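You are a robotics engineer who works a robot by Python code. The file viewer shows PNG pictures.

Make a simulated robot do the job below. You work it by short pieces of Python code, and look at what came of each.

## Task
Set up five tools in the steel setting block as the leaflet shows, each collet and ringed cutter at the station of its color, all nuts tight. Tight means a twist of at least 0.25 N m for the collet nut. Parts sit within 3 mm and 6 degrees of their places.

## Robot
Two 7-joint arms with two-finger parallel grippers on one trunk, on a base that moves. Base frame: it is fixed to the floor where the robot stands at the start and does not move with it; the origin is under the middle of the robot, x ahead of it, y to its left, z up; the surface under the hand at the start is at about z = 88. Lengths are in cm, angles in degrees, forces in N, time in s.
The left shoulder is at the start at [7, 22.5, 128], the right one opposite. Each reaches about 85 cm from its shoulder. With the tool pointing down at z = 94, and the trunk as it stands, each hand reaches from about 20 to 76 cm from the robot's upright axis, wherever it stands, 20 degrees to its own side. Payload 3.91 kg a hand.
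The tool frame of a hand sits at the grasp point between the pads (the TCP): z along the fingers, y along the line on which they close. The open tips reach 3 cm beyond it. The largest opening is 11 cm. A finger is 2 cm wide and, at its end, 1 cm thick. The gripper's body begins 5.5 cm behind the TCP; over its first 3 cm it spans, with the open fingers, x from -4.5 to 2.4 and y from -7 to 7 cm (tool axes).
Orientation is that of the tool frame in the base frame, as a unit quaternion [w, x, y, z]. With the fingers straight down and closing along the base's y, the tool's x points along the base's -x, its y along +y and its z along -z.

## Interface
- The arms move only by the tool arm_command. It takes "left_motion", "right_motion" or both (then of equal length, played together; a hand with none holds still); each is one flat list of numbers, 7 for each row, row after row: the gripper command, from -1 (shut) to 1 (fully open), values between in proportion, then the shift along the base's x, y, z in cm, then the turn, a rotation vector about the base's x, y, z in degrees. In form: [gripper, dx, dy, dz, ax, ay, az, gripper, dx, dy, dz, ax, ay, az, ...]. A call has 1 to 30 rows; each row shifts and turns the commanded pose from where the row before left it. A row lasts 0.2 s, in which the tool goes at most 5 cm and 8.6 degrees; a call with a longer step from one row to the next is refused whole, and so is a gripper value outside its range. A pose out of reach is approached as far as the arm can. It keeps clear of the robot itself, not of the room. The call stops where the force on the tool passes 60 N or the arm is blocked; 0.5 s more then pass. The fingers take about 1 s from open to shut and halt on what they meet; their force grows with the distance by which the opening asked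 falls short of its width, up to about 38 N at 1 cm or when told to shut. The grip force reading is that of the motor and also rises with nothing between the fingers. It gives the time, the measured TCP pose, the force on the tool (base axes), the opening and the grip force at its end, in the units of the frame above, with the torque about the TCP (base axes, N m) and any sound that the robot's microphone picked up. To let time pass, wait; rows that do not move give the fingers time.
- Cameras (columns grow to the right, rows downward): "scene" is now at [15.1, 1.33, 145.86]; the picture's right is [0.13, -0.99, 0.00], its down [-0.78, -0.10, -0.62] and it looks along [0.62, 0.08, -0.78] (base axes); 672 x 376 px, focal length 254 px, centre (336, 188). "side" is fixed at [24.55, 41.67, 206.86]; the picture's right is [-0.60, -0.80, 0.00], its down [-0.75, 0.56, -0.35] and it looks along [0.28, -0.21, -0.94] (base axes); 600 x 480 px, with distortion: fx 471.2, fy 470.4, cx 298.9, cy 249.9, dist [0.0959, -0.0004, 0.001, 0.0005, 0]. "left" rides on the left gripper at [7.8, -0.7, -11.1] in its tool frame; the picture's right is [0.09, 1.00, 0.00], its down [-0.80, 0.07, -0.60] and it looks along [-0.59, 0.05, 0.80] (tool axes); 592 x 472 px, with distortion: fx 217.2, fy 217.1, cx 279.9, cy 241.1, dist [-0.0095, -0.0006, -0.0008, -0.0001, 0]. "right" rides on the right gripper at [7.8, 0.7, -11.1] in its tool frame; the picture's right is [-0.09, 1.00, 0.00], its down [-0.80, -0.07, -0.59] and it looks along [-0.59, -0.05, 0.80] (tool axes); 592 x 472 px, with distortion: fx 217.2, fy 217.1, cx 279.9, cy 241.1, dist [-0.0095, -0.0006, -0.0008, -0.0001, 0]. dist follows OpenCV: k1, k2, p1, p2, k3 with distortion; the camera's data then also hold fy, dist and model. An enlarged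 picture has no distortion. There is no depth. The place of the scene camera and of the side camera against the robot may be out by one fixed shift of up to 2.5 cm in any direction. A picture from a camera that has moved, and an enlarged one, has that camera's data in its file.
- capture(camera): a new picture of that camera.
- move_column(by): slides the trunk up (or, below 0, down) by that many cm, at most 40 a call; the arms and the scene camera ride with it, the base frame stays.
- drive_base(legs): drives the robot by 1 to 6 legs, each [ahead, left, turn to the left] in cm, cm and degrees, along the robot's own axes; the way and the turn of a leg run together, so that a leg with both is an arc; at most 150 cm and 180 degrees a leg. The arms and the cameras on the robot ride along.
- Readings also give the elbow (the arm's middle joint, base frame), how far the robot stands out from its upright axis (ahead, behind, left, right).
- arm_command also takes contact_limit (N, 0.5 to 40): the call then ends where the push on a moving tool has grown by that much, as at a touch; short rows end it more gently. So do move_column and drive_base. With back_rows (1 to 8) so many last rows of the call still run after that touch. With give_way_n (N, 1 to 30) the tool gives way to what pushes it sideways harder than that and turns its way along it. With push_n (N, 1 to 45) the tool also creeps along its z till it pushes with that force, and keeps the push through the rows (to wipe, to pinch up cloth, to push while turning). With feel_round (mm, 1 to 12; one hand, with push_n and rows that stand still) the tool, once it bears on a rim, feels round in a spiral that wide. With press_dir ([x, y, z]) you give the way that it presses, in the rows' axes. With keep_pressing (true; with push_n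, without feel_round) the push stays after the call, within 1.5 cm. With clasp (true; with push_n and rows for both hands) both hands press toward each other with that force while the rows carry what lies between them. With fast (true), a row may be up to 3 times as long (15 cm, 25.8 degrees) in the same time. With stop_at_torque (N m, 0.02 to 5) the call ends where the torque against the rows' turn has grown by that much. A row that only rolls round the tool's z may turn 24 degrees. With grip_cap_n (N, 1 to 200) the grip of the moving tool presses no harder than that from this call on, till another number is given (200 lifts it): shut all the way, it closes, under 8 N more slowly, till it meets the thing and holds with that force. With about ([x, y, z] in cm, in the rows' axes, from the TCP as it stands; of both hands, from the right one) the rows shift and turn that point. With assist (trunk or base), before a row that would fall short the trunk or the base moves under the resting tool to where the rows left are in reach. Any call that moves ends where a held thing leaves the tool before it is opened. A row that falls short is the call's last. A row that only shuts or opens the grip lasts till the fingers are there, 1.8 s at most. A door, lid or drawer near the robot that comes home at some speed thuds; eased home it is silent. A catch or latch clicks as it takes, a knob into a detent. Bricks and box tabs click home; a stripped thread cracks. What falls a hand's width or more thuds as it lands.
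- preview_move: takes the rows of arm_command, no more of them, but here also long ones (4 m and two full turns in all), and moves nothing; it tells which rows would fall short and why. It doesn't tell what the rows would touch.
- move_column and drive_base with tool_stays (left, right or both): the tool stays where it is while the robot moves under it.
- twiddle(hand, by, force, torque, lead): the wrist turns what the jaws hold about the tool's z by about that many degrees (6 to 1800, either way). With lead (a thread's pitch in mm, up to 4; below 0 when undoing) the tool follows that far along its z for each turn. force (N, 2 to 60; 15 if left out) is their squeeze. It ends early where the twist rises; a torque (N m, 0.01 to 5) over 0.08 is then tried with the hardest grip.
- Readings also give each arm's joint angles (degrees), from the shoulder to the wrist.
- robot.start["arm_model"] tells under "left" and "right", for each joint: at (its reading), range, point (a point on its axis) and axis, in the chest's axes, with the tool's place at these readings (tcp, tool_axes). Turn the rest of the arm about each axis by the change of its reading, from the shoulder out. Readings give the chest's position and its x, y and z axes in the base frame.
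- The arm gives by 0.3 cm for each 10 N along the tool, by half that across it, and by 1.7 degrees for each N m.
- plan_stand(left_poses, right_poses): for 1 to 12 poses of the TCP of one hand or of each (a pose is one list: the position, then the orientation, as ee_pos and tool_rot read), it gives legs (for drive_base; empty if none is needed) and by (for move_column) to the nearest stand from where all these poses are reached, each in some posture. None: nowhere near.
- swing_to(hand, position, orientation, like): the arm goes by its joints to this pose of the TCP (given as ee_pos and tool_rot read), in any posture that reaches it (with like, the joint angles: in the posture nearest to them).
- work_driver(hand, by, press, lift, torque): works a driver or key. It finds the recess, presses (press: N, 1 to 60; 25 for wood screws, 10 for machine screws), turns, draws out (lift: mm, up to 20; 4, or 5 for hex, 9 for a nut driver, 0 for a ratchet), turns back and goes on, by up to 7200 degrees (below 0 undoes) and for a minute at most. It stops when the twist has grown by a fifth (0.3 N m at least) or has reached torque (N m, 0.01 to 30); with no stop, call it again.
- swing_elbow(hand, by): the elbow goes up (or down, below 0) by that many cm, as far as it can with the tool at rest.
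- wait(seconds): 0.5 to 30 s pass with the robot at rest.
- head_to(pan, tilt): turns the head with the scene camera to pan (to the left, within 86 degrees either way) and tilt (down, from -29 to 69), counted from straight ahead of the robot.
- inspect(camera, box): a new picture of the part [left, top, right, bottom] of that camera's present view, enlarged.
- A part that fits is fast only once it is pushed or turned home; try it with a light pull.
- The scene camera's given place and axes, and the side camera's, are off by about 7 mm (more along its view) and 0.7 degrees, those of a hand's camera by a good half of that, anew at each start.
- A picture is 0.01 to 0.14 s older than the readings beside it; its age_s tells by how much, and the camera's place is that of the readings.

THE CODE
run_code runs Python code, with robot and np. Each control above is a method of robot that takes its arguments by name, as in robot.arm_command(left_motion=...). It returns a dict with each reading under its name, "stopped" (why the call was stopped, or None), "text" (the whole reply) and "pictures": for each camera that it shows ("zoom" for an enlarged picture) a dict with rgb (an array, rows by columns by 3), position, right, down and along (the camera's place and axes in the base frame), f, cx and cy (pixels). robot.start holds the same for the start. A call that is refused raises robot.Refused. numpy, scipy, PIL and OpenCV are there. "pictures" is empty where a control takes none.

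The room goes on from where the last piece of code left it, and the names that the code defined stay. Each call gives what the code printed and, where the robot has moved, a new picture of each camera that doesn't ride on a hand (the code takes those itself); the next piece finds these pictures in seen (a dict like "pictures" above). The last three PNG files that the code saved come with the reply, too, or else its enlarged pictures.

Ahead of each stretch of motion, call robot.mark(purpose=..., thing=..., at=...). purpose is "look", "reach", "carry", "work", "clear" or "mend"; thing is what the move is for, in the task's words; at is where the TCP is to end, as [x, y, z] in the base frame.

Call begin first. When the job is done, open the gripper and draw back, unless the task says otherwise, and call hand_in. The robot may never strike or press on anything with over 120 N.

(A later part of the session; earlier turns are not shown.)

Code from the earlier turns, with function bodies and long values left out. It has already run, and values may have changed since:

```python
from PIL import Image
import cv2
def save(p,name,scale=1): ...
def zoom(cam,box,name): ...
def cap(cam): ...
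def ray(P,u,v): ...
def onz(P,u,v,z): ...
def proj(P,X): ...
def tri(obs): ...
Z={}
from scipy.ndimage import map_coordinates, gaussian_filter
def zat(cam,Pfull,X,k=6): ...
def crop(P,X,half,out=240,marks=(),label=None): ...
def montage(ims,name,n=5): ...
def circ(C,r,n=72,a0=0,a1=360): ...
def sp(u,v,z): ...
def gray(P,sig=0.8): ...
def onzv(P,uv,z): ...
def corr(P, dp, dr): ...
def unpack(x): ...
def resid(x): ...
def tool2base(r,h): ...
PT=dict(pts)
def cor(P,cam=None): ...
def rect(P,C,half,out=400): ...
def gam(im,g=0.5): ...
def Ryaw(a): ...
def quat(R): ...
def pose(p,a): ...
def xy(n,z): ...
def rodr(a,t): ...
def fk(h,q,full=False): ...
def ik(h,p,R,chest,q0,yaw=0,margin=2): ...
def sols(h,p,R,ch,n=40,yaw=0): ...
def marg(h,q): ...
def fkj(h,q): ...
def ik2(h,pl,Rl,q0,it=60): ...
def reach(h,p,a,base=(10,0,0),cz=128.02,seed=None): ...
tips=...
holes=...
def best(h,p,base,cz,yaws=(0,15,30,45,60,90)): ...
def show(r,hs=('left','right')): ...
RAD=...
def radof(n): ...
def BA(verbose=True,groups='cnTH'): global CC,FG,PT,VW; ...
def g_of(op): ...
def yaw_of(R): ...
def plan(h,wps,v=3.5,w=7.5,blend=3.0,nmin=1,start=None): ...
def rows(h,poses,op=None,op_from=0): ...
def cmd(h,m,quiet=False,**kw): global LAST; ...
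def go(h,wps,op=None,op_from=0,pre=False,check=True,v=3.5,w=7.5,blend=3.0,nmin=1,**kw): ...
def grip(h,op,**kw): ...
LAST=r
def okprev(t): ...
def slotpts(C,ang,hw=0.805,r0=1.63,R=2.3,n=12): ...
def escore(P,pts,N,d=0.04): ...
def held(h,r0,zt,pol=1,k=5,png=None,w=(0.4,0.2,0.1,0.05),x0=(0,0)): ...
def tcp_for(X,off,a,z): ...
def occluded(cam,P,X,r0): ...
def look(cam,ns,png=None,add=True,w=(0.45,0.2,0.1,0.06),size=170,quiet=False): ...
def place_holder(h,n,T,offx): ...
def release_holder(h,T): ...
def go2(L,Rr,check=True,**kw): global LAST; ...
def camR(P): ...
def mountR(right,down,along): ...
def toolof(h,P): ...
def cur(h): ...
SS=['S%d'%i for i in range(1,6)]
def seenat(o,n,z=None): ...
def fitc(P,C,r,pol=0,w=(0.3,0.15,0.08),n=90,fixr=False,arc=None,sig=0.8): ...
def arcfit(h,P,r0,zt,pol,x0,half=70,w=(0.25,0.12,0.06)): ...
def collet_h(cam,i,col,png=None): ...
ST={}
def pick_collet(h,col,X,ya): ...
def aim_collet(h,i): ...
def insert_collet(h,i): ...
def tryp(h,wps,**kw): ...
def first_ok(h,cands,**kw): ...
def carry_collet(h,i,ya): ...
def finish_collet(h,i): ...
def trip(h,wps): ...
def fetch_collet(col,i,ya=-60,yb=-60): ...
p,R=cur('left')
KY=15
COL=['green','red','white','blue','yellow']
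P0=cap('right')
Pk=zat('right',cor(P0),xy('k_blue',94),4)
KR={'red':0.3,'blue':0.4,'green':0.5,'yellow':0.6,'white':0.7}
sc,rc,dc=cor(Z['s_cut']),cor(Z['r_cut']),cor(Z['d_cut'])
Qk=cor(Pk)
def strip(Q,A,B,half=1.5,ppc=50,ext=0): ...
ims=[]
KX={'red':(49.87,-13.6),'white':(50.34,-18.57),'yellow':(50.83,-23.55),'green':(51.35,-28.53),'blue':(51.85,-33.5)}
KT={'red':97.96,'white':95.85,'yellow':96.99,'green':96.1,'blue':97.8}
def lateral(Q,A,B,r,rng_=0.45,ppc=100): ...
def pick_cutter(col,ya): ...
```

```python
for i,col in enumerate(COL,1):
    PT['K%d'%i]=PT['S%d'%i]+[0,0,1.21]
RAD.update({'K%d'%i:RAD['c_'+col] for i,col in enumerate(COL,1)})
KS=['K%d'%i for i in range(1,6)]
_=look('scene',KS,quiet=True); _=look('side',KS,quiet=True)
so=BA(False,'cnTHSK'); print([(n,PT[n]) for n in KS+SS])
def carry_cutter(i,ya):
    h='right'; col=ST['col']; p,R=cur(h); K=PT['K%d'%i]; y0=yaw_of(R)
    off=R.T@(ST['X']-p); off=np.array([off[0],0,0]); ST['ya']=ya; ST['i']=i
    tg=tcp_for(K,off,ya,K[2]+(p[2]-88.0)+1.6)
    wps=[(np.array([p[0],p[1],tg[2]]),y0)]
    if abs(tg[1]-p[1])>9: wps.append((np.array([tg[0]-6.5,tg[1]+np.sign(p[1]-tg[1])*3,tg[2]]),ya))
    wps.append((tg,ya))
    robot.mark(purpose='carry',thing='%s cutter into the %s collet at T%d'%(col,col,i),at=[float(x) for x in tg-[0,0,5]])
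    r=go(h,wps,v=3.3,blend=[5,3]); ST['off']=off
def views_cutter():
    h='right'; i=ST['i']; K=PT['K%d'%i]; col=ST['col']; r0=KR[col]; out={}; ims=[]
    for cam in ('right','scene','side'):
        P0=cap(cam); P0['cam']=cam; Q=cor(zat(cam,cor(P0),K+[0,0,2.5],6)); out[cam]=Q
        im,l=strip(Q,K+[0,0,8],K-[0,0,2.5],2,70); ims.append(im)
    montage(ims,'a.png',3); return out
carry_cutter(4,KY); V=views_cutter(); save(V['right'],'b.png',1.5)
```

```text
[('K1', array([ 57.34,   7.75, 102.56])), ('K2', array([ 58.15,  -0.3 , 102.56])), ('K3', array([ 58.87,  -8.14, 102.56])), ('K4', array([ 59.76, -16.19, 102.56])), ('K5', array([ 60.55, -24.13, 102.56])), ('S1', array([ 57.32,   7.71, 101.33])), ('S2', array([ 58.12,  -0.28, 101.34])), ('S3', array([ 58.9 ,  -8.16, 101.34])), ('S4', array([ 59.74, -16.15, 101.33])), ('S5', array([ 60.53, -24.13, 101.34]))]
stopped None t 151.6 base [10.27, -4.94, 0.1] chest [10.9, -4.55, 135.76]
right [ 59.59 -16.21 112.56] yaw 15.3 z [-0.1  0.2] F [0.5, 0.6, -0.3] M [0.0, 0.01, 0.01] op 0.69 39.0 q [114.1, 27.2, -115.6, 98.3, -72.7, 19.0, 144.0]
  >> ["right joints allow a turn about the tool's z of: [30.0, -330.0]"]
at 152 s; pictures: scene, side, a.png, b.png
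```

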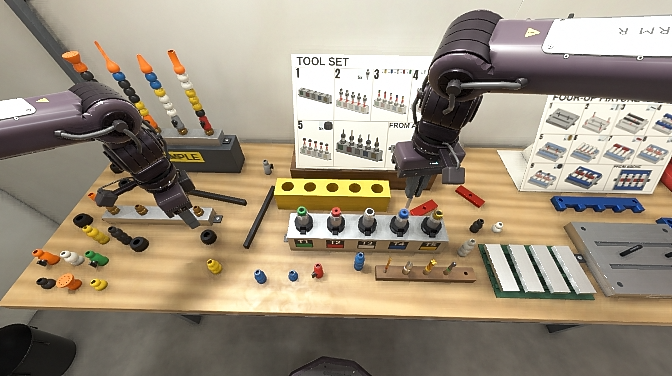

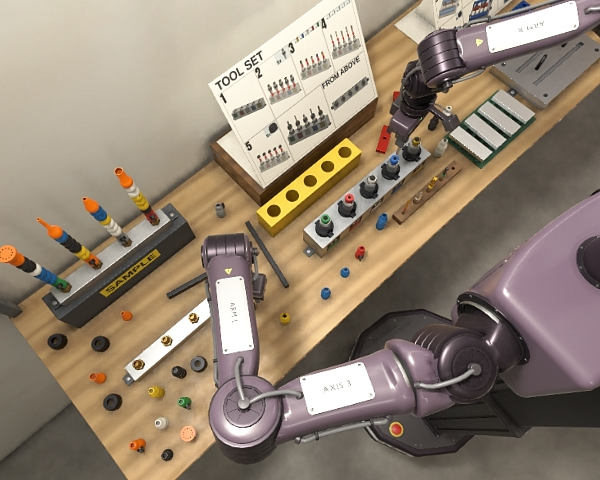

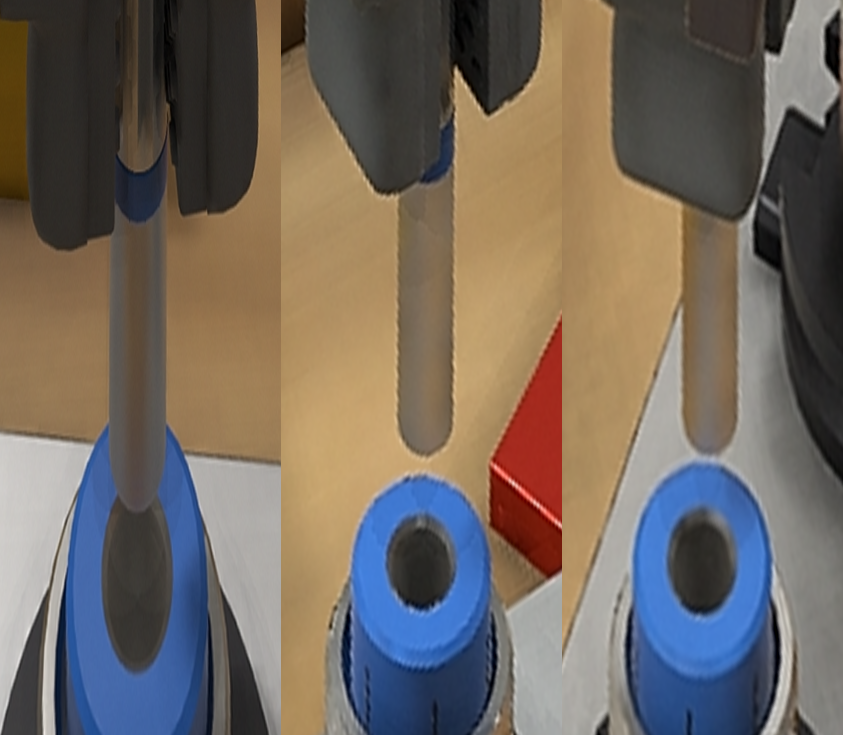

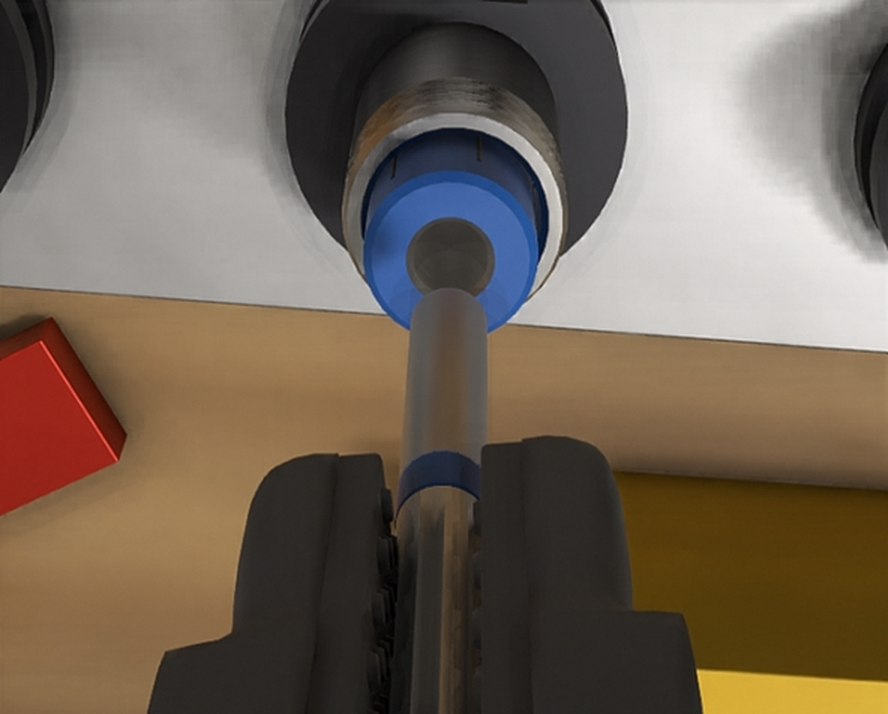

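```python
def aim_cutter(V,use=('right','scene','side'),zb=2.0):
    i=ST['i']; n='K%d'%i; K=PT[n]; col=ST['col']; r0=KR[col]; A=[];b=[];A2=[];b2=[]; ims=[]
    for cam in use:
        Q=V[cam]; rc_,pol=RAD[n]
        d=Q['position']-K; a=np.degrees(np.arctan2(d[1],d[0]))
        C,r,e,E=fitc(Q,K,rc_,pol,w=(0.25,0.12,0.06,0.05),fixr=True,arc=(a-125,a+125) if cam=='right' else None)
        c1,l,q1,im1=lateral(Q,C+[0,0,zb+1.3],C+[0,0,zb],r0)
        c2,l2,q2,im2=lateral(Q,C+[0,0,zb+3.0],C+[0,0,zb+1.7],r0)
        print(cam,'collet d',(C-K)[:2],'e %.3f'%e,'low %.3f (q %.1f) high %.3f (q %.1f)'%(c1,q1,c2,q2),l)
        top=crop(Q,C,1.2*Q['f']/np.linalg.norm(d),im1.shape[1],[(proj(Q,circ(C,rc_,36)),(255,0,0))])
        ims.append(np.vstack([im2[:128],im1[:128],top]))
        if e<0.02 and q1>2: A.append(l[:2]); b.append(c1)
        if e<0.02 and q1>2 and q2>2: A2.append(l[:2]); b2.append((c2-c1)/1.7)
    A=np.array(A); off,res,_,sv=np.linalg.lstsq(A,np.array(b),rcond=None)
    tilt=np.linalg.lstsq(np.array(A2),np.array(b2),rcond=None)[0] if len(A2)>1 else np.zeros(2)
    print('offset',off,'resid',A@off-b,'sv',sv,'tilt deg',np.degrees(tilt))
    montage(ims,'a.png',len(ims)); ST.update(d=off,tilt=tilt)
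    p,R=cur('right'); print('tool tilt (top leans)',-R[:2,2]*57.3)
aim_cutter(V)
```

```text
right collet d [-0.06  0.04] e 0.002 low 0.005 (q 20.9) high 0.020 (q 7.4) [ 0.15 -0.99  0.  ]
scene collet d [-0.01  0.01] e 0.011 low 0.050 (q 16.1) high 0.065 (q 21.5) [-0.34 -0.94 -0.  ]
side collet d [-0.    0.01] e 0.009 low 0.105 (q 5.4) high 0.105 (q 7.6) [-0.85 -0.53 -0.  ]
offset [-0.11 -0.02] resid [-0.  0. -0.] sv [1.55 0.78] tilt deg [ 0.27 -0.54]
tool tilt (top leans) [ 0.2  -0.09]
at 152 s; pictures: a.png
```

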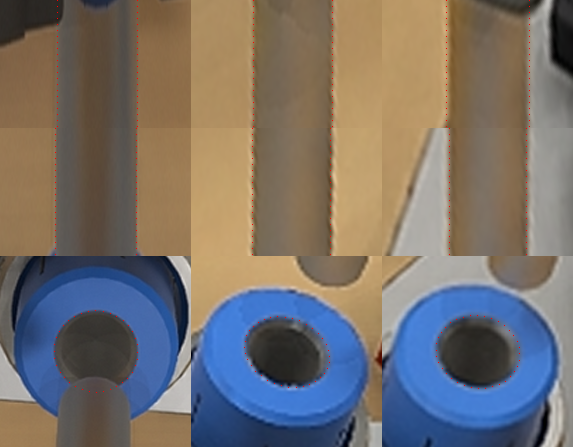

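```python
def insert_cutter(maxd=5.9):
    h='right'; p,R=cur(h); d=np.array([*ST['d'],0.]); K=PT['K%d'%ST['i']]
    r=go(h,[(p-d-[0,0,1.3],R),(p-d-[0,0,maxd],R)],v=0.4,blend=0.3,contact_limit=7,check=False)
    p2,R2=cur(h); print('went',p2-p,'TCP above collet',p2[2]-K[2],'; grasp height above table',ST['pg'][2]-87.97)
    V=views_cutter(); return r
r=insert_cutter()
```

```text
stopped stopped in row 16 (right hand): the force on the tool changed by as much as was asked; the commanded pose now lies on the row's line, as far along as the tool got t 155.5 base [10.27, -4.94, 0.1] chest [10.97, -4.51, 135.92]
right [ 59.8  -16.13 107.23] yaw 15.3 z [-0.   0.1] F [1.4, -0.6, 1.3] M [-0.01, -0.01, 0.0] op 0.69 38.2 q [108.2, 26.2, -118.3, 96.7, -68.0, 13.8, 144.0]
  >> ["right joints allow a turn about the tool's z of: [30.0, -330.0]", "stopped in row 16 (right hand): the force on the tool changed by as much as was asked; the commanded pose now lies on the row's line, as far along as the tool got"]
went [ 0.17 -0.15 -5.42] TCP above collet 4.655572082338594 ; grasp height above table 8.637849105398999
at 155 s; pictures: scene, side, a.png
```

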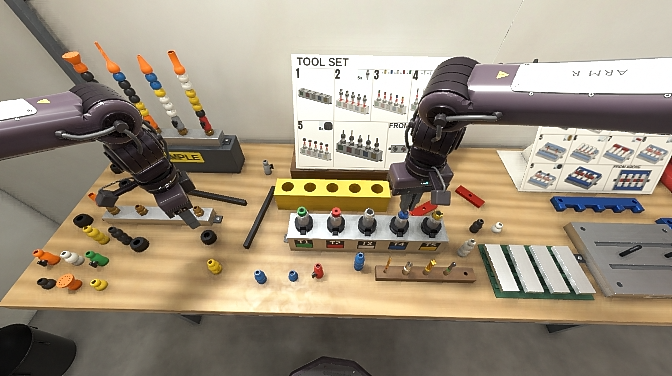

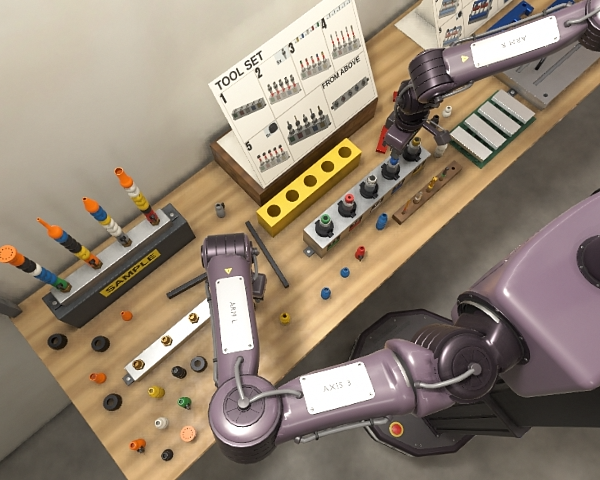

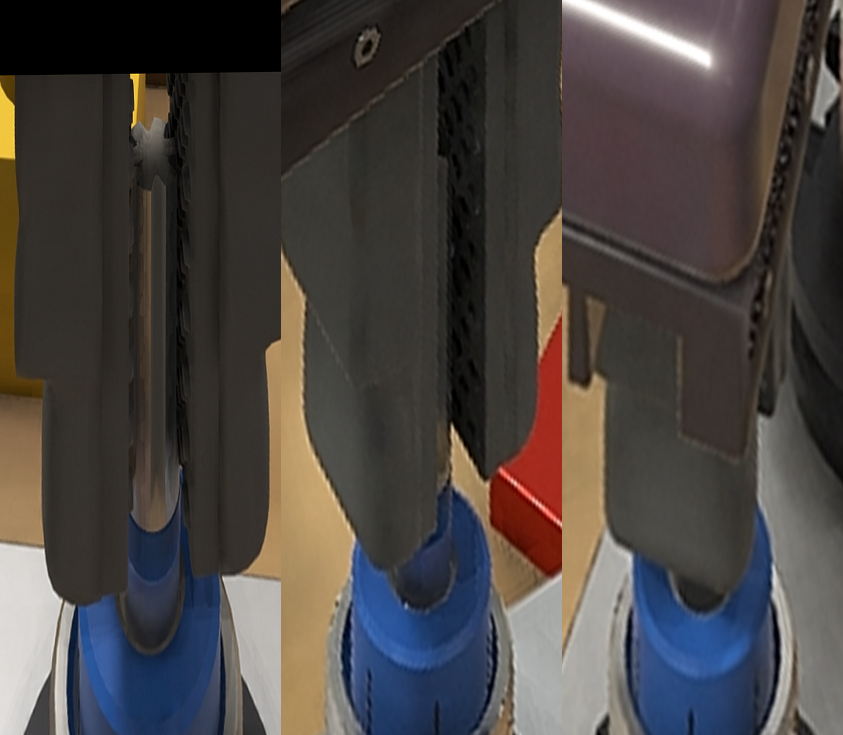

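```python
def next_cutter(col,ya,op=3.0):
    h='right'; p,R=cur(h); y0=yaw_of(R); X=np.array([*KX[col],0.])
    robot.mark(purpose='clear',thing='%s cutter in T%d'%(ST['col'],ST['i']),at=[float(x) for x in p+[0,0,5]])
    r=grip(h,op,quiet=True)
    wps=[(p+[0,0,5.8],y0)]
    if abs(X[1]-p[1])>12: wps.append((np.array([p[0]-6.5,p[1]+np.sign(X[1]-p[1])*3,p[2]+5.5]),ya))
    wps+=[(X+[0,0,108],ya),(X+[0,0,102.5],ya)]
    robot.mark(purpose='reach',thing=col+' cutter',at=[float(x) for x in X+[0,0,96.5]])
    r=go(h,wps,v=3.3,blend=[1.6,3,3])
def carry_cutter(i,ya):
    h='right'; col=ST['col']; p,R=cur(h); K=PT['K%d'%i]; y0=yaw_of(R)
    off=R.T@(ST['X']-p); off=np.array([off[0],0,0]); ST['ya']=ya; ST['i']=i
    tg=tcp_for(K,off,ya,K[2]+(p[2]-88.75)+2.1)
    wps=[(np.array([p[0],p[1],tg[2]]),y0)]
    if abs(tg[1]-p[1])>6: wps.append((np.array([tg[0]-7,tg[1]+np.sign(p[1]-tg[1])*1.5,tg[2]]),ya))
    wps.append((tg,ya))
    robot.mark(purpose='carry',thing='%s cutter into the %s collet at T%d'%(col,col,i),at=[float(x) for x in tg-[0,0,5.3]])
    r=go(h,wps,v=3.3,blend=[4,3]); ST['off']=off
next_cutter('yellow',KY,3.2)
pick_cutter('yellow',KY); assert 0.8<LAST['right_opening']<1.3
carry_cutter(5,KY); V=views_cutter(); os_=Image.open('a.png').save('c.png'); aim_cutter(V)
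```

```text
>> ["right joints allow a turn about the tool's z of: [30.0, -330.0]"]
stopped None t 158.3 base [10.27, -4.94, 0.1] chest [10.93, -4.56, 135.96]
right [ 50.77 -23.39 102.7 ] yaw 14.7 z [0.4 0.2] F [0.0, 0.9, -0.5] M [-0.04, -0.03, 0.02] op 3.18 0.1 q [106.4, 44.7, -123.5, 117.9, -65.2, -0.2, 145.1]
  >> ["right joints allow a turn about the tool's z of: [30.0, -320.0]"]
lateral -0.07999999999999968 [ 0.11 -0.99  0.  ] 4.4469276387090675
stopped None t 159.8 base [10.27, -4.94, 0.1] chest [10.85, -4.53, 135.73]
right [ 50.64 -23.53  96.41] yaw 15.1 z [0.2 0.1] F [-0.6, -0.5, 0.3] M [0.0, -0.02, -0.02] op 3.18 0.1 q [96.2, 43.1, -124.0, 111.9, -60.3, -6.8, 140.5]
  >> ["right joints allow a turn about the tool's z of: [30.0, -320.0]"]
off centre -0.024999999999999634 5.106084186369523
stopped None t 160.7 base [10.27, -4.94, 0.1] chest [10.85, -4.52, 135.73]
right [ 50.67 -23.54  96.46] yaw 15.2 z [0.2 0. ] F [-0.2, 0.6, 0.1] M [0.03, -0.05, -0.03] op 1.05 38.1 q [96.3, 43.1, -124.0, 111.9, -60.3, -6.7, 140.5]
  >> ["right joints allow a turn about the tool's z of: [30.0, -320.0]"]
stopped None t 163.0 base [10.27, -4.94, 0.1] chest [10.94, -4.6, 135.69]
right [ 60.77 -23.95 112.24] yaw 14.7 z [-0.   0.1] F [-0.3, 0.7, 0.2] M [-0.03, -0.02, 0.02] op 1.05 38.0 q [115.1, 37.4, -118.9, 98.5, -74.0, 17.4, 133.8]
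  >> ["right joints allow a turn about the tool's z of: [40.0, -310.0]"]
right collet d [-0.02  0.  ] e 0.002 low -0.135 (q 10.2) high -0.125 (q 6.9) [ 0.12 -0.99  0.  ]
scene collet d [-0.02  0.01] e 0.009 low -0.290 (q 15.9) high -0.290 (q 16.0) [-0.5  -0.87 -0.  ]
side collet d [-0.01  0.01] e 0.008 low -0.285 (q 18.3) high -0.300 (q 9.4) [-0.87 -0.49 -0.  ]
offset [0.24 0.18] resid [-0.01  0.02 -0.01] sv [1.54 0.79] tilt deg [ 0.69 -0.3 ]
tool tilt (top leans) [0.15 0.02]
at 163 s; pictures: scene, side, b.png, c.png, a.png
```

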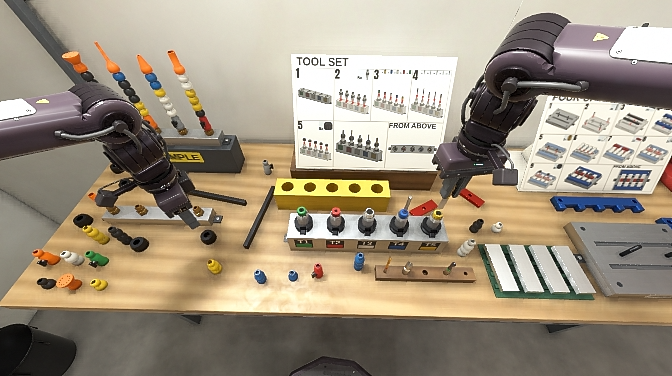

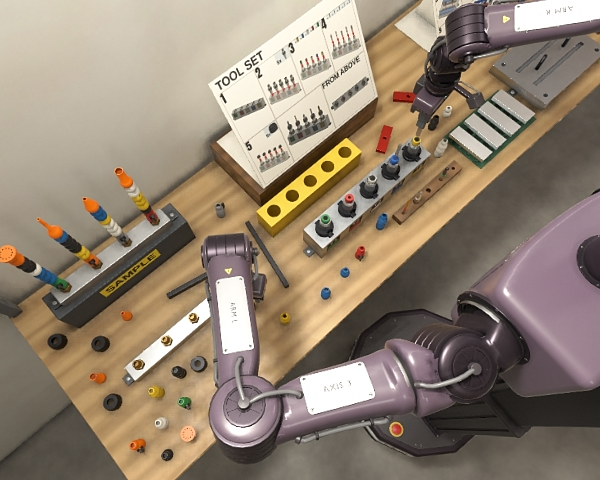

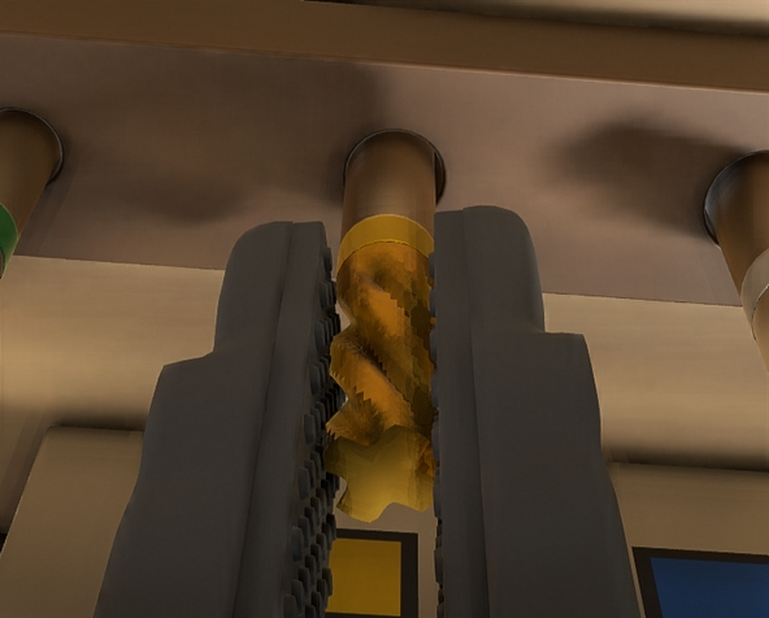

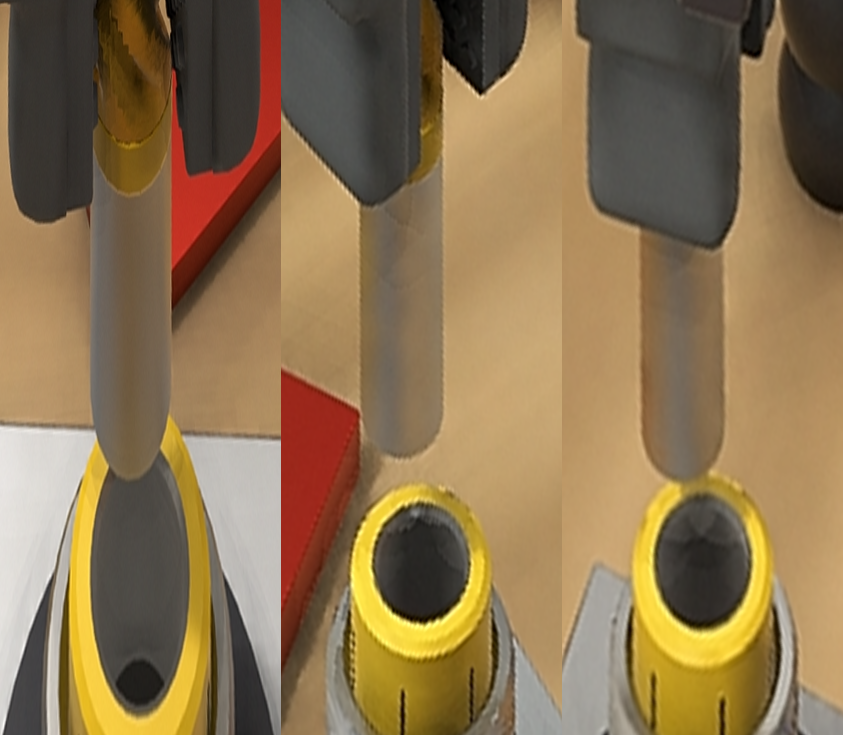

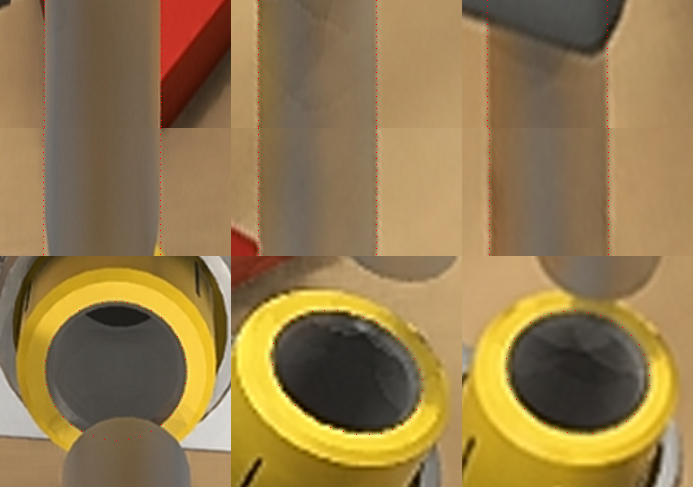

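```python
def depth_ok():
    p,R=cur('right'); K=PT['K%d'%ST['i']]; dep=(ST['pg'][2]-88.75)-(p[2]-K[2]); print('depth in collet',dep); return dep>2.9
r=insert_cutter(); print(depth_ok())
```

```text
stopped stopped in row 16 (right hand): the force on the tool changed by as much as was asked; the commanded pose now lies on the row's line, as far along as the tool got t 166.6 base [10.27, -4.94, 0.1] chest [10.95, -4.55, 135.83]
right [ 60.53 -24.06 107.09] yaw 14.7 z [-0.1  0.1] F [-1.1, 0.2, -1.3] M [0.04, -0.02, -0.01] op 1.06 37.6 q [109.3, 37.3, -121.1, 97.7, -68.9, 12.6, 133.9]
  >> ["right joints allow a turn about the tool's z of: [40.0, -310.0]", "stopped in row 16 (right hand): the force on the tool changed by as much as was asked; the commanded pose now lies on the row's line, as far along as the tool got"]
went [-0.12 -0.19 -5.22] TCP above collet 4.604102212349957 ; grasp height above table 8.46809365790483
depth in collet 3.0839914455548723
True
at 167 s; pictures: scene, side, a.png
```

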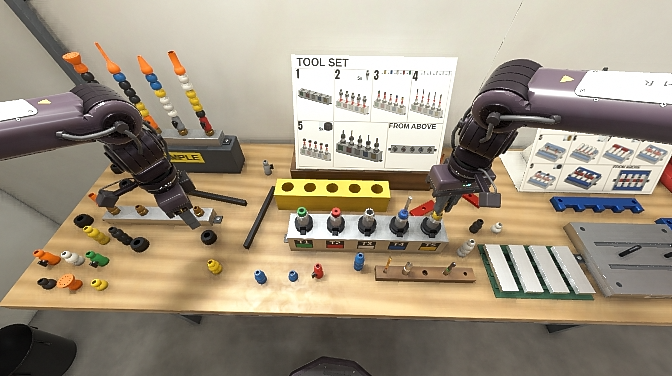

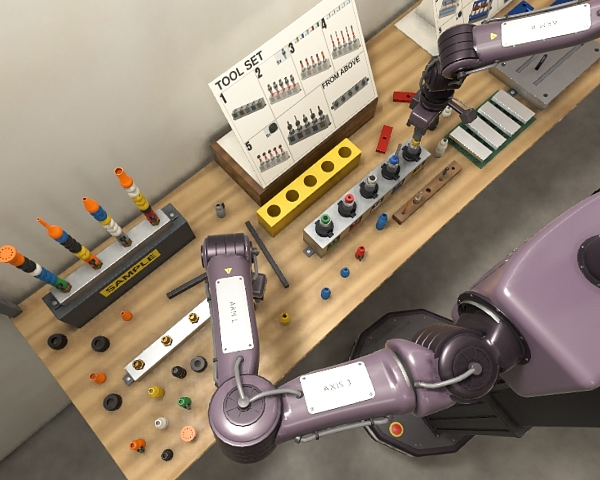

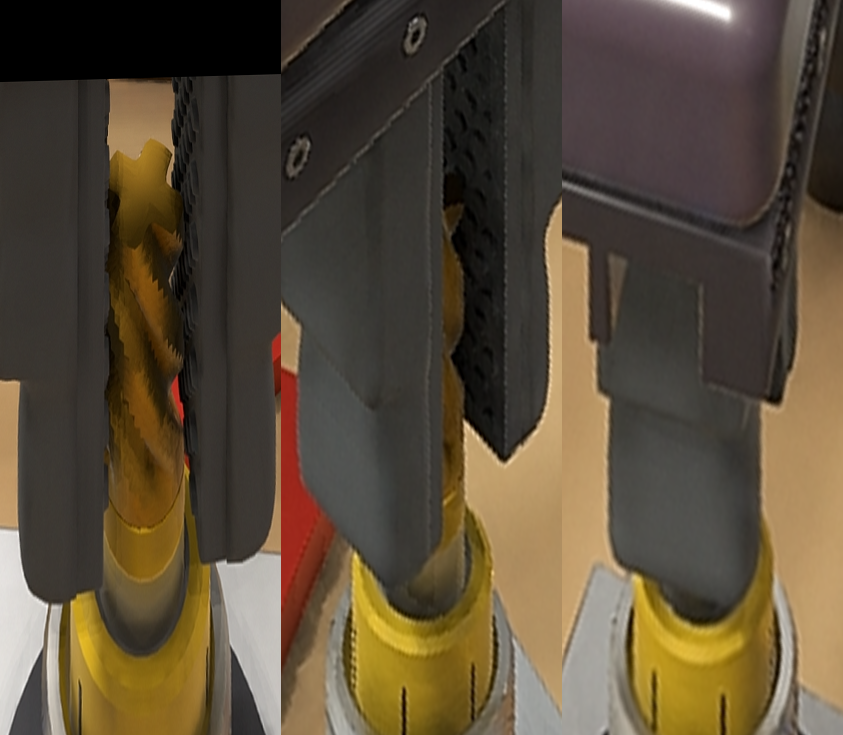

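```python
def pick_cutter(col,ya,zg=96.5):
    h='right'; X=np.array([*KX[col],0.]); r0=KR[col]
    P0=cap(h); P0['cam']=h; Q=cor(zat(h,cor(P0),X+[0,0,92],6))
    c,l,q,im=lateral(Q,X+[0,0,93.2],X+[0,0,90.4],r0); print('lateral',c,l,q); Image.fromarray(im).save('a.png')
    assert q>2
    X=X+c*l; X[2]=0
    r=go(h,[(X+[0,0,KT[col]+3.3],ya),(X+[0,0,zg],ya)],v=1.8,blend=0.5)
    P0=cap(h); P0['cam']=h; p,R=toolof(h,P0); Q=cor(zat(h,cor(P0),X+[0,0,92],6))
    c,l,q,im=lateral(Q,p+R@[0,0,3.3],p+R@[0,0,p[2]-90.5],r0); print('off centre',c,q)
    if abs(c)>0.16 and q>2:
        r=go(h,[(p+c*l,ya)],check=False)
    r=grip(h,0)
    P0=cap(h); P0['cam']=h; p,R=toolof(h,P0); P=zat(h,cor(P0),p+R@[0,0,2.5],5); save(P,'b.png',1.0)
    ST.clear(); ST.update(col=col,ya=ya,pg=p,Rg=R,Pg=P,X=X)
    assert 2*r0-0.35<r['right_opening']<2*r0+0.1
next_cutter('red',20,2.8)
pick_cutter('red',20)
carry_cutter(2,20); V=views_cutter(); Image.open('a.png').save('c.png'); aim_cutter(V)
```

```text
>> ["right joints allow a turn about the tool's z of: [40.0, -310.0]"]
stopped None t 169.6 base [10.27, -4.94, 0.1] chest [10.94, -4.52, 135.88]
right [ 49.79 -13.43 102.44] yaw 20.1 z [-0.2  0.1] F [0.1, 0.9, 0.4] M [0.01, -0.01, 0.03] op 2.77 0.0 q [102.4, 26.7, -117.9, 113.8, -65.2, 1.4, 154.5]
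  >> ["right joints allow a turn about the tool's z of: [20.0, -340.0]"]
lateral -0.08499999999999969 [ 0.2  -0.98  0.  ] 11.279719010571172
stopped None t 171.1 base [10.27, -4.94, 0.1] chest [10.93, -4.52, 135.87]
right [ 49.97 -13.61  96.39] yaw 19.8 z [0.3 0.1] F [-0.4, 0.0, 0.2] M [-0.01, -0.03, -0.03] op 2.77 0.0 q [94.6, 24.7, -121.4, 108.2, -60.4, -5.3, 151.3]
  >> ["right joints allow a turn about the tool's z of: [30.0, -330.0]"]
off centre -0.024999999999999634 13.98317483328411
stopped None t 171.8 base [10.27, -4.94, 0.1] chest [10.94, -4.5, 135.87]
right [ 50.   -13.6   96.43] yaw 19.8 z [0.2 0. ] F [0.0, 0.5, 0.4] M [0.01, -0.05, 0.03] op 0.49 38.0 q [94.7, 24.7, -121.4, 108.2, -60.5, -5.2, 151.3]
  >> ["right joints allow a turn about the tool's z of: [30.0, -330.0]"]
stopped None t 174.5 base [10.27, -4.94, 0.1] chest [10.86, -4.36, 135.87]
right [ 58.29  -0.13 112.38] yaw 20.3 z [0.2 0.4] F [-0.4, -0.3, -0.5] M [0.03, -0.02, 0.03] op 0.49 37.9 q [110.7, 1.7, -111.1, 83.4, -71.5, 22.7, 151.5]
  >> ["right joints allow a turn about the tool's z of: [20.0, -200.0]"]
right collet d [ 0.02 -0.05] e 0.002 low -0.025 (q 8.0) high -0.010 (q 15.6) [ 0.24 -0.97  0.  ]
scene collet d [-0.02  0.  ] e 0.010 low -0.050 (q 15.0) high -0.050 (q 16.6) [ 0.1  -0.99  0.  ]
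side collet d [-0.  0.] e 0.008 low -0.225 (q 14.2) high -0.225 (q 5.2) [-0.77 -0.64 -0.  ]
offset [0.23 0.08] resid [ 0. -0.  0.] sv [1.53 0.81] tilt deg [ 0.23 -0.23]
tool tilt (top leans) [-0.09 -0.23]
at 174 s; pictures: scene, side, b.png, c.png, a.png
```

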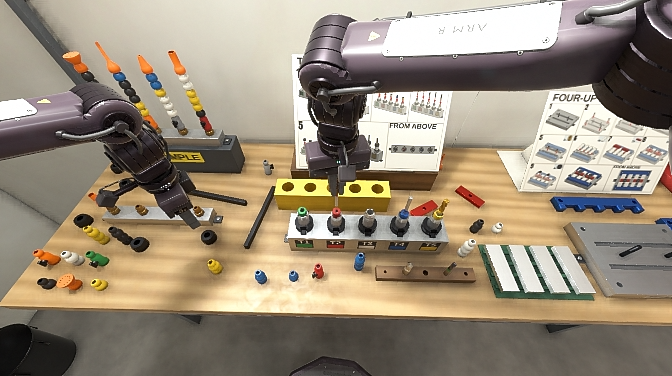

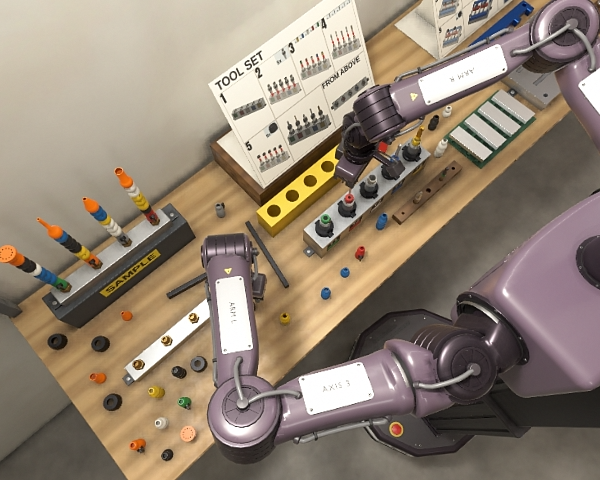

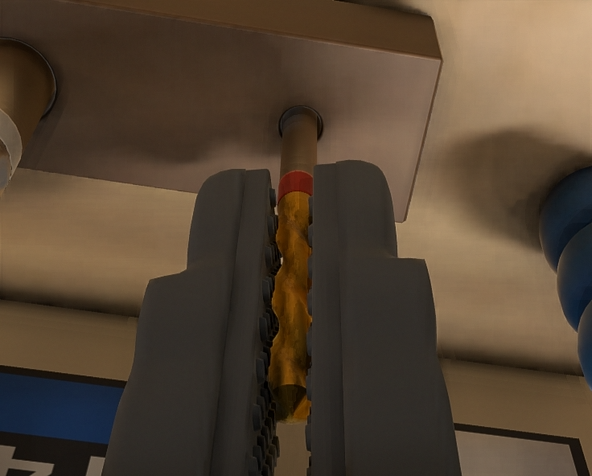

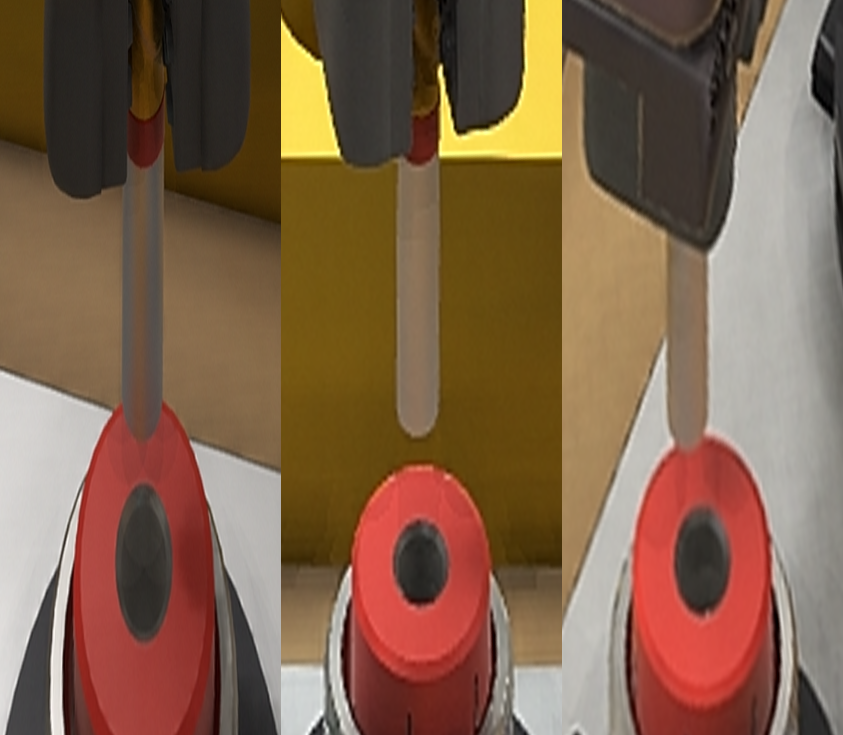

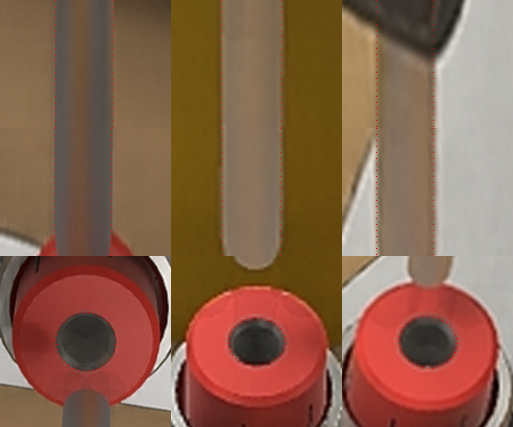

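```python
r=insert_cutter(); assert depth_ok()
next_cutter('white',20,3.2)
pick_cutter('white',20,95.8)
carry_cutter(3,20); V=views_cutter(); Image.open('a.png').save('c.png'); aim_cutter(V)
```

```text
stopped stopped in row 16 (right hand): the force on the tool changed by as much as was asked; the commanded pose now lies on the row's line, as far along as the tool got t 178.2 base [10.27, -4.94, 0.1] chest [11.01, -4.4, 136.09]
right [ 58.12  -0.15 107.29] yaw 20.3 z [0.2 0.3] F [-0.5, 0.1, -0.3] M [-0.05, 0.0, 0.01] op 0.49 38.0 q [105.2, 0.7, -114.4, 82.7, -67.3, 17.8, 152.2]
  >> ["right joints allow a turn about the tool's z of: [20.0, -350.0]", "stopped in row 16 (right hand): the force on the tool changed by as much as was asked; the commanded pose now lies on the row's line, as far along as the tool got"]
went [-0.15  0.08 -5.2 ] TCP above collet 4.671529058154064 ; grasp height above table 8.496340274972738
depth in collet 3.0448112168186725
  >> ["right joints allow a turn about the tool's z of: [20.0, -350.0]"]
stopped None t 181.6 base [10.27, -4.94, 0.1] chest [10.92, -4.59, 136.15]
right [ 50.23 -18.55 102.39] yaw 19.7 z [0.1 0.1] F [-0.2, 0.3, 0.7] M [-0.01, 0.0, 0.03] op 3.18 0.1 q [104.0, 36.0, -121.1, 116.8, -64.4, -0.1, 147.9]
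  >> ["right joints allow a turn about the tool's z of: [30.0, -330.0]"]
lateral 0.015000000000000402 [ 0.22 -0.98  0.  ] 4.609516667754953
stopped None t 182.9 base [10.27, -4.94, 0.1] chest [10.77, -4.68, 136.03]
right [ 50.3  -18.71  95.69] yaw 20.2 z [ 0.  -0.1] F [-1.2, -0.4, 0.3] M [0.01, -0.03, -0.03] op 3.18 0.0 q [94.1, 33.9, -123.0, 109.8, -59.6, -6.9, 142.8]
  >> ["right joints allow a turn about the tool's z of: [30.0, -320.0]"]
off centre -0.14499999999999974 5.003359364548977
stopped None t 183.6 base [10.27, -4.94, 0.1] chest [10.73, -4.67, 136.03]
right [ 50.3  -18.52  95.72] yaw 20.2 z [-0.1 -0.1] F [-0.3, 0.7, 1.4] M [0.05, 0.04, 0.05] op 1.25 37.9 q [94.1, 33.8, -122.9, 109.6, -59.7, -6.7, 142.8]
  >> ["right joints allow a turn about the tool's z of: [30.0, -320.0]"]
stopped None t 186.3 base [10.27, -4.94, 0.1] chest [11.02, -4.46, 136.22]
right [ 58.73  -8.22 111.73] yaw 19.8 z [ 0.5 -0. ] F [0.5, 0.4, -1.3] M [-0.02, 0.01, 0.02] op 1.25 37.9 q [110.3, 15.6, -112.4, 94.1, -71.8, 17.7, 148.0]
  >> ["right joints allow a turn about the tool's z of: [30.0, -340.0]"]
right collet d [-0.09 -0.08] e 0.002 low 0.185 (q 11.3) high 0.210 (q 5.6) [ 0.24 -0.97  0.  ]
scene collet d [-0.01  0.01] e 0.007 low 0.225 (q 14.1) high 0.225 (q 3.3) [-0.13 -0.99 -0.  ]
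side collet d [ 0. -0.] e 0.008 low 0.205 (q 8.8) high 0.255 (q 2.6) [-0.82 -0.58 -0.  ]
offset [-0.1  -0.21] resid [-0.  0. -0.] sv [1.53 0.81] tilt deg [-1.3  -0.58]
tool tilt (top leans) [-0.32  0.13]
at 186 s; pictures: scene, side, b.png, c.png, a.png
```

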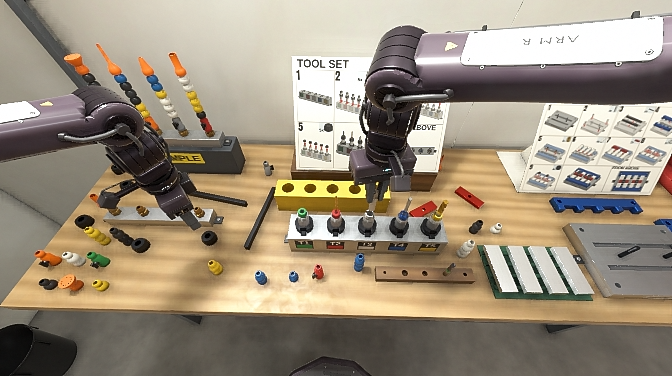

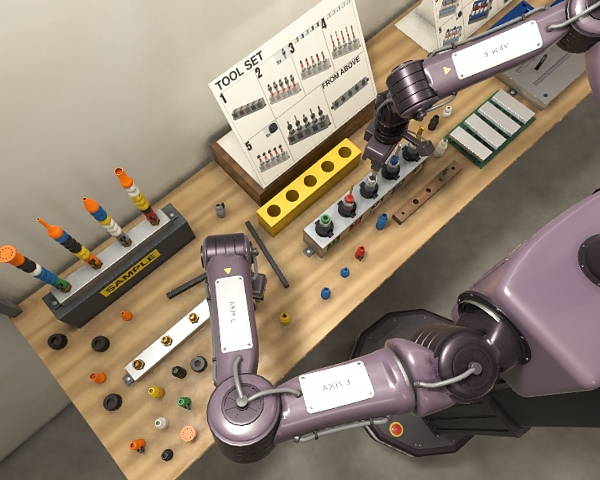

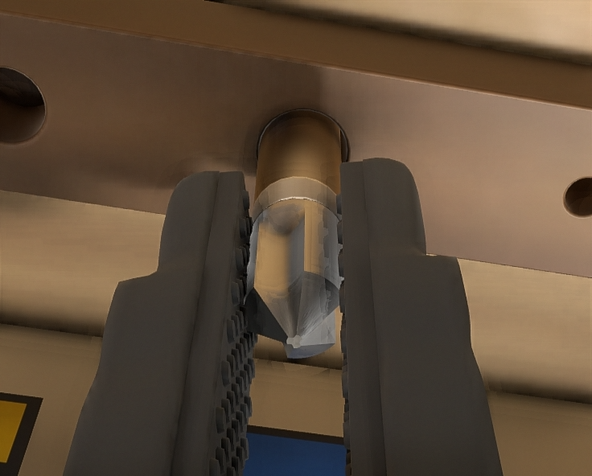

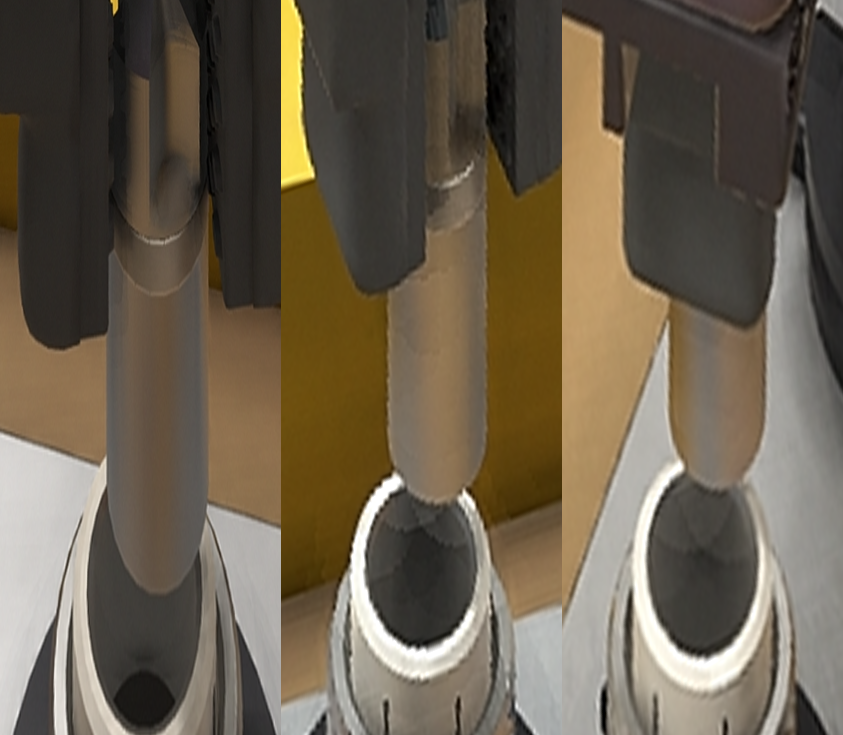

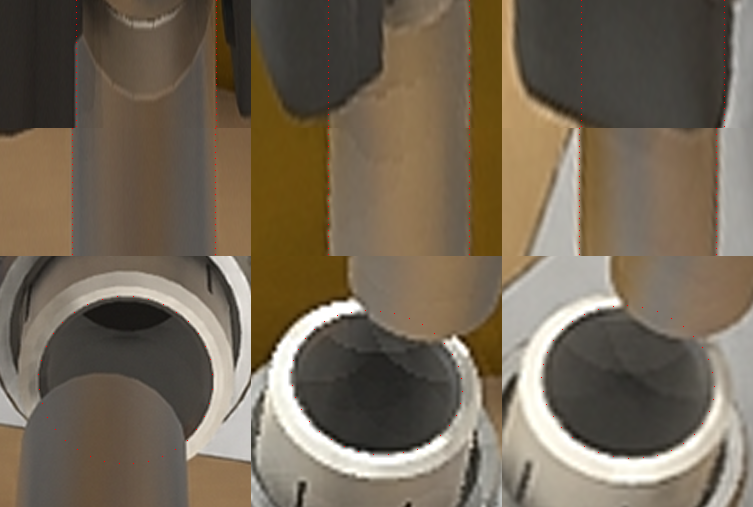

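```python
r=insert_cutter(); assert depth_ok()
next_cutter('green',20,3.0)
pick_cutter('green',20,96.2)
carry_cutter(1,25); V=views_cutter(); Image.open('a.png').save('c.png'); aim_cutter(V)
```

```text
stopped stopped in row 16 (right hand): the force on the tool changed by as much as was asked; the commanded pose now lies on the row's line, as far along as the tool got t 190.0 base [10.27, -4.94, 0.1] chest [10.9, -4.53, 136.08]
right [ 58.72  -8.11 106.52] yaw 19.8 z [ 0.5 -0. ] F [-1.1, -0.4, -1.0] M [0.0, -0.01, -0.02] op 1.25 38.1 q [105.5, 13.9, -115.8, 92.1, -67.3, 13.6, 148.0]
  >> ["right joints allow a turn about the tool's z of: [30.0, -340.0]", "stopped in row 16 (right hand): the force on the tool changed by as much as was asked; the commanded pose now lies on the row's line, as far along as the tool got"]
went [ 0.28  0.36 -5.18] TCP above collet 4.054318412247369 ; grasp height above table 7.778378645577874
depth in collet 2.9440602333305037
  >> ["right joints allow a turn about the tool's z of: [30.0, -340.0]"]
stopped None t 193.6 base [10.27, -4.94, 0.1] chest [11.02, -4.58, 136.03]
right [ 51.52 -28.71 102.59] yaw 19.7 z [-0.3  0.2] F [-0.4, 0.2, 0.0] M [-0.01, 0.04, 0.03] op 2.97 0.1 q [107.4, 53.2, -125.7, 115.9, -65.9, 0.4, 129.8]
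  >> ["right joints allow a turn about the tool's z of: [40.0, -300.0]"]
lateral -0.004999999999999616 [ 0.26 -0.97  0.  ] 7.437445177085941
stopped None t 194.8 base [10.27, -4.94, 0.1] chest [11.04, -4.6, 136.02]
right [ 51.31 -28.48  96.19] yaw 20.0 z [ 0.1 -0.1] F [0.5, 0.0, -0.7] M [-0.01, -0.01, -0.03] op 2.97 0.0 q [94.5, 51.5, -122.7, 110.2, -61.3, -7.4, 126.0]
  >> ["right joints allow a turn about the tool's z of: [50.0, -300.0]"]
off centre 0.02500000000000041 8.511085793801161
stopped None t 195.6 base [10.27, -4.94, 0.1] chest [11.01, -4.6, 136.02]
right [ 51.28 -28.46  96.14] yaw 20.0 z [ 0.1 -0.1] F [0.4, -0.6, 0.4] M [-0.03, 0.01, 0.02] op 0.87 37.8 q [94.4, 51.4, -122.7, 110.1, -61.3, -7.4, 126.0]
  >> ["right joints allow a turn about the tool's z of: [50.0, -300.0]"]
stopped None t 199.8 base [10.26, -4.94, 0.1] chest [10.88, -4.33, 136.22]
right [ 57.22   8.02 112.14] yaw 25.1 z [ 0.3 -0.2] F [0.9, -0.2, -0.5] M [-0.02, 0.0, 0.0] op 0.87 37.4 q [109.0, -13.6, -111.0, 69.4, -72.3, 25.8, 148.6]
  >> ["right joints allow a turn about the tool's z of: [30.0, -90.0]"]
right collet d [ 0.08 -0.1 ] e 0.002 low -0.125 (q 10.6) high -0.120 (q 5.3) [ 0.29 -0.96  0.  ]
scene collet d [-0.01 -0.  ] e 0.009 low -0.135 (q 16.4) high -0.135 (q 15.7) [ 0.34 -0.94  0.  ]
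side collet d [0.02 0.  ] e 0.007 low -0.175 (q 4.5) high -0.155 (q 2.5) [-0.71 -0.71 -0.  ]
offset [0.08 0.16] resid [-0.01  0.01  0.  ] sv [1.52 0.83] tilt deg [-0.66 -0.3 ]
tool tilt (top leans) [-0.19  0.2 ]
at 200 s; pictures: scene, side, b.png, c.png, a.png
```

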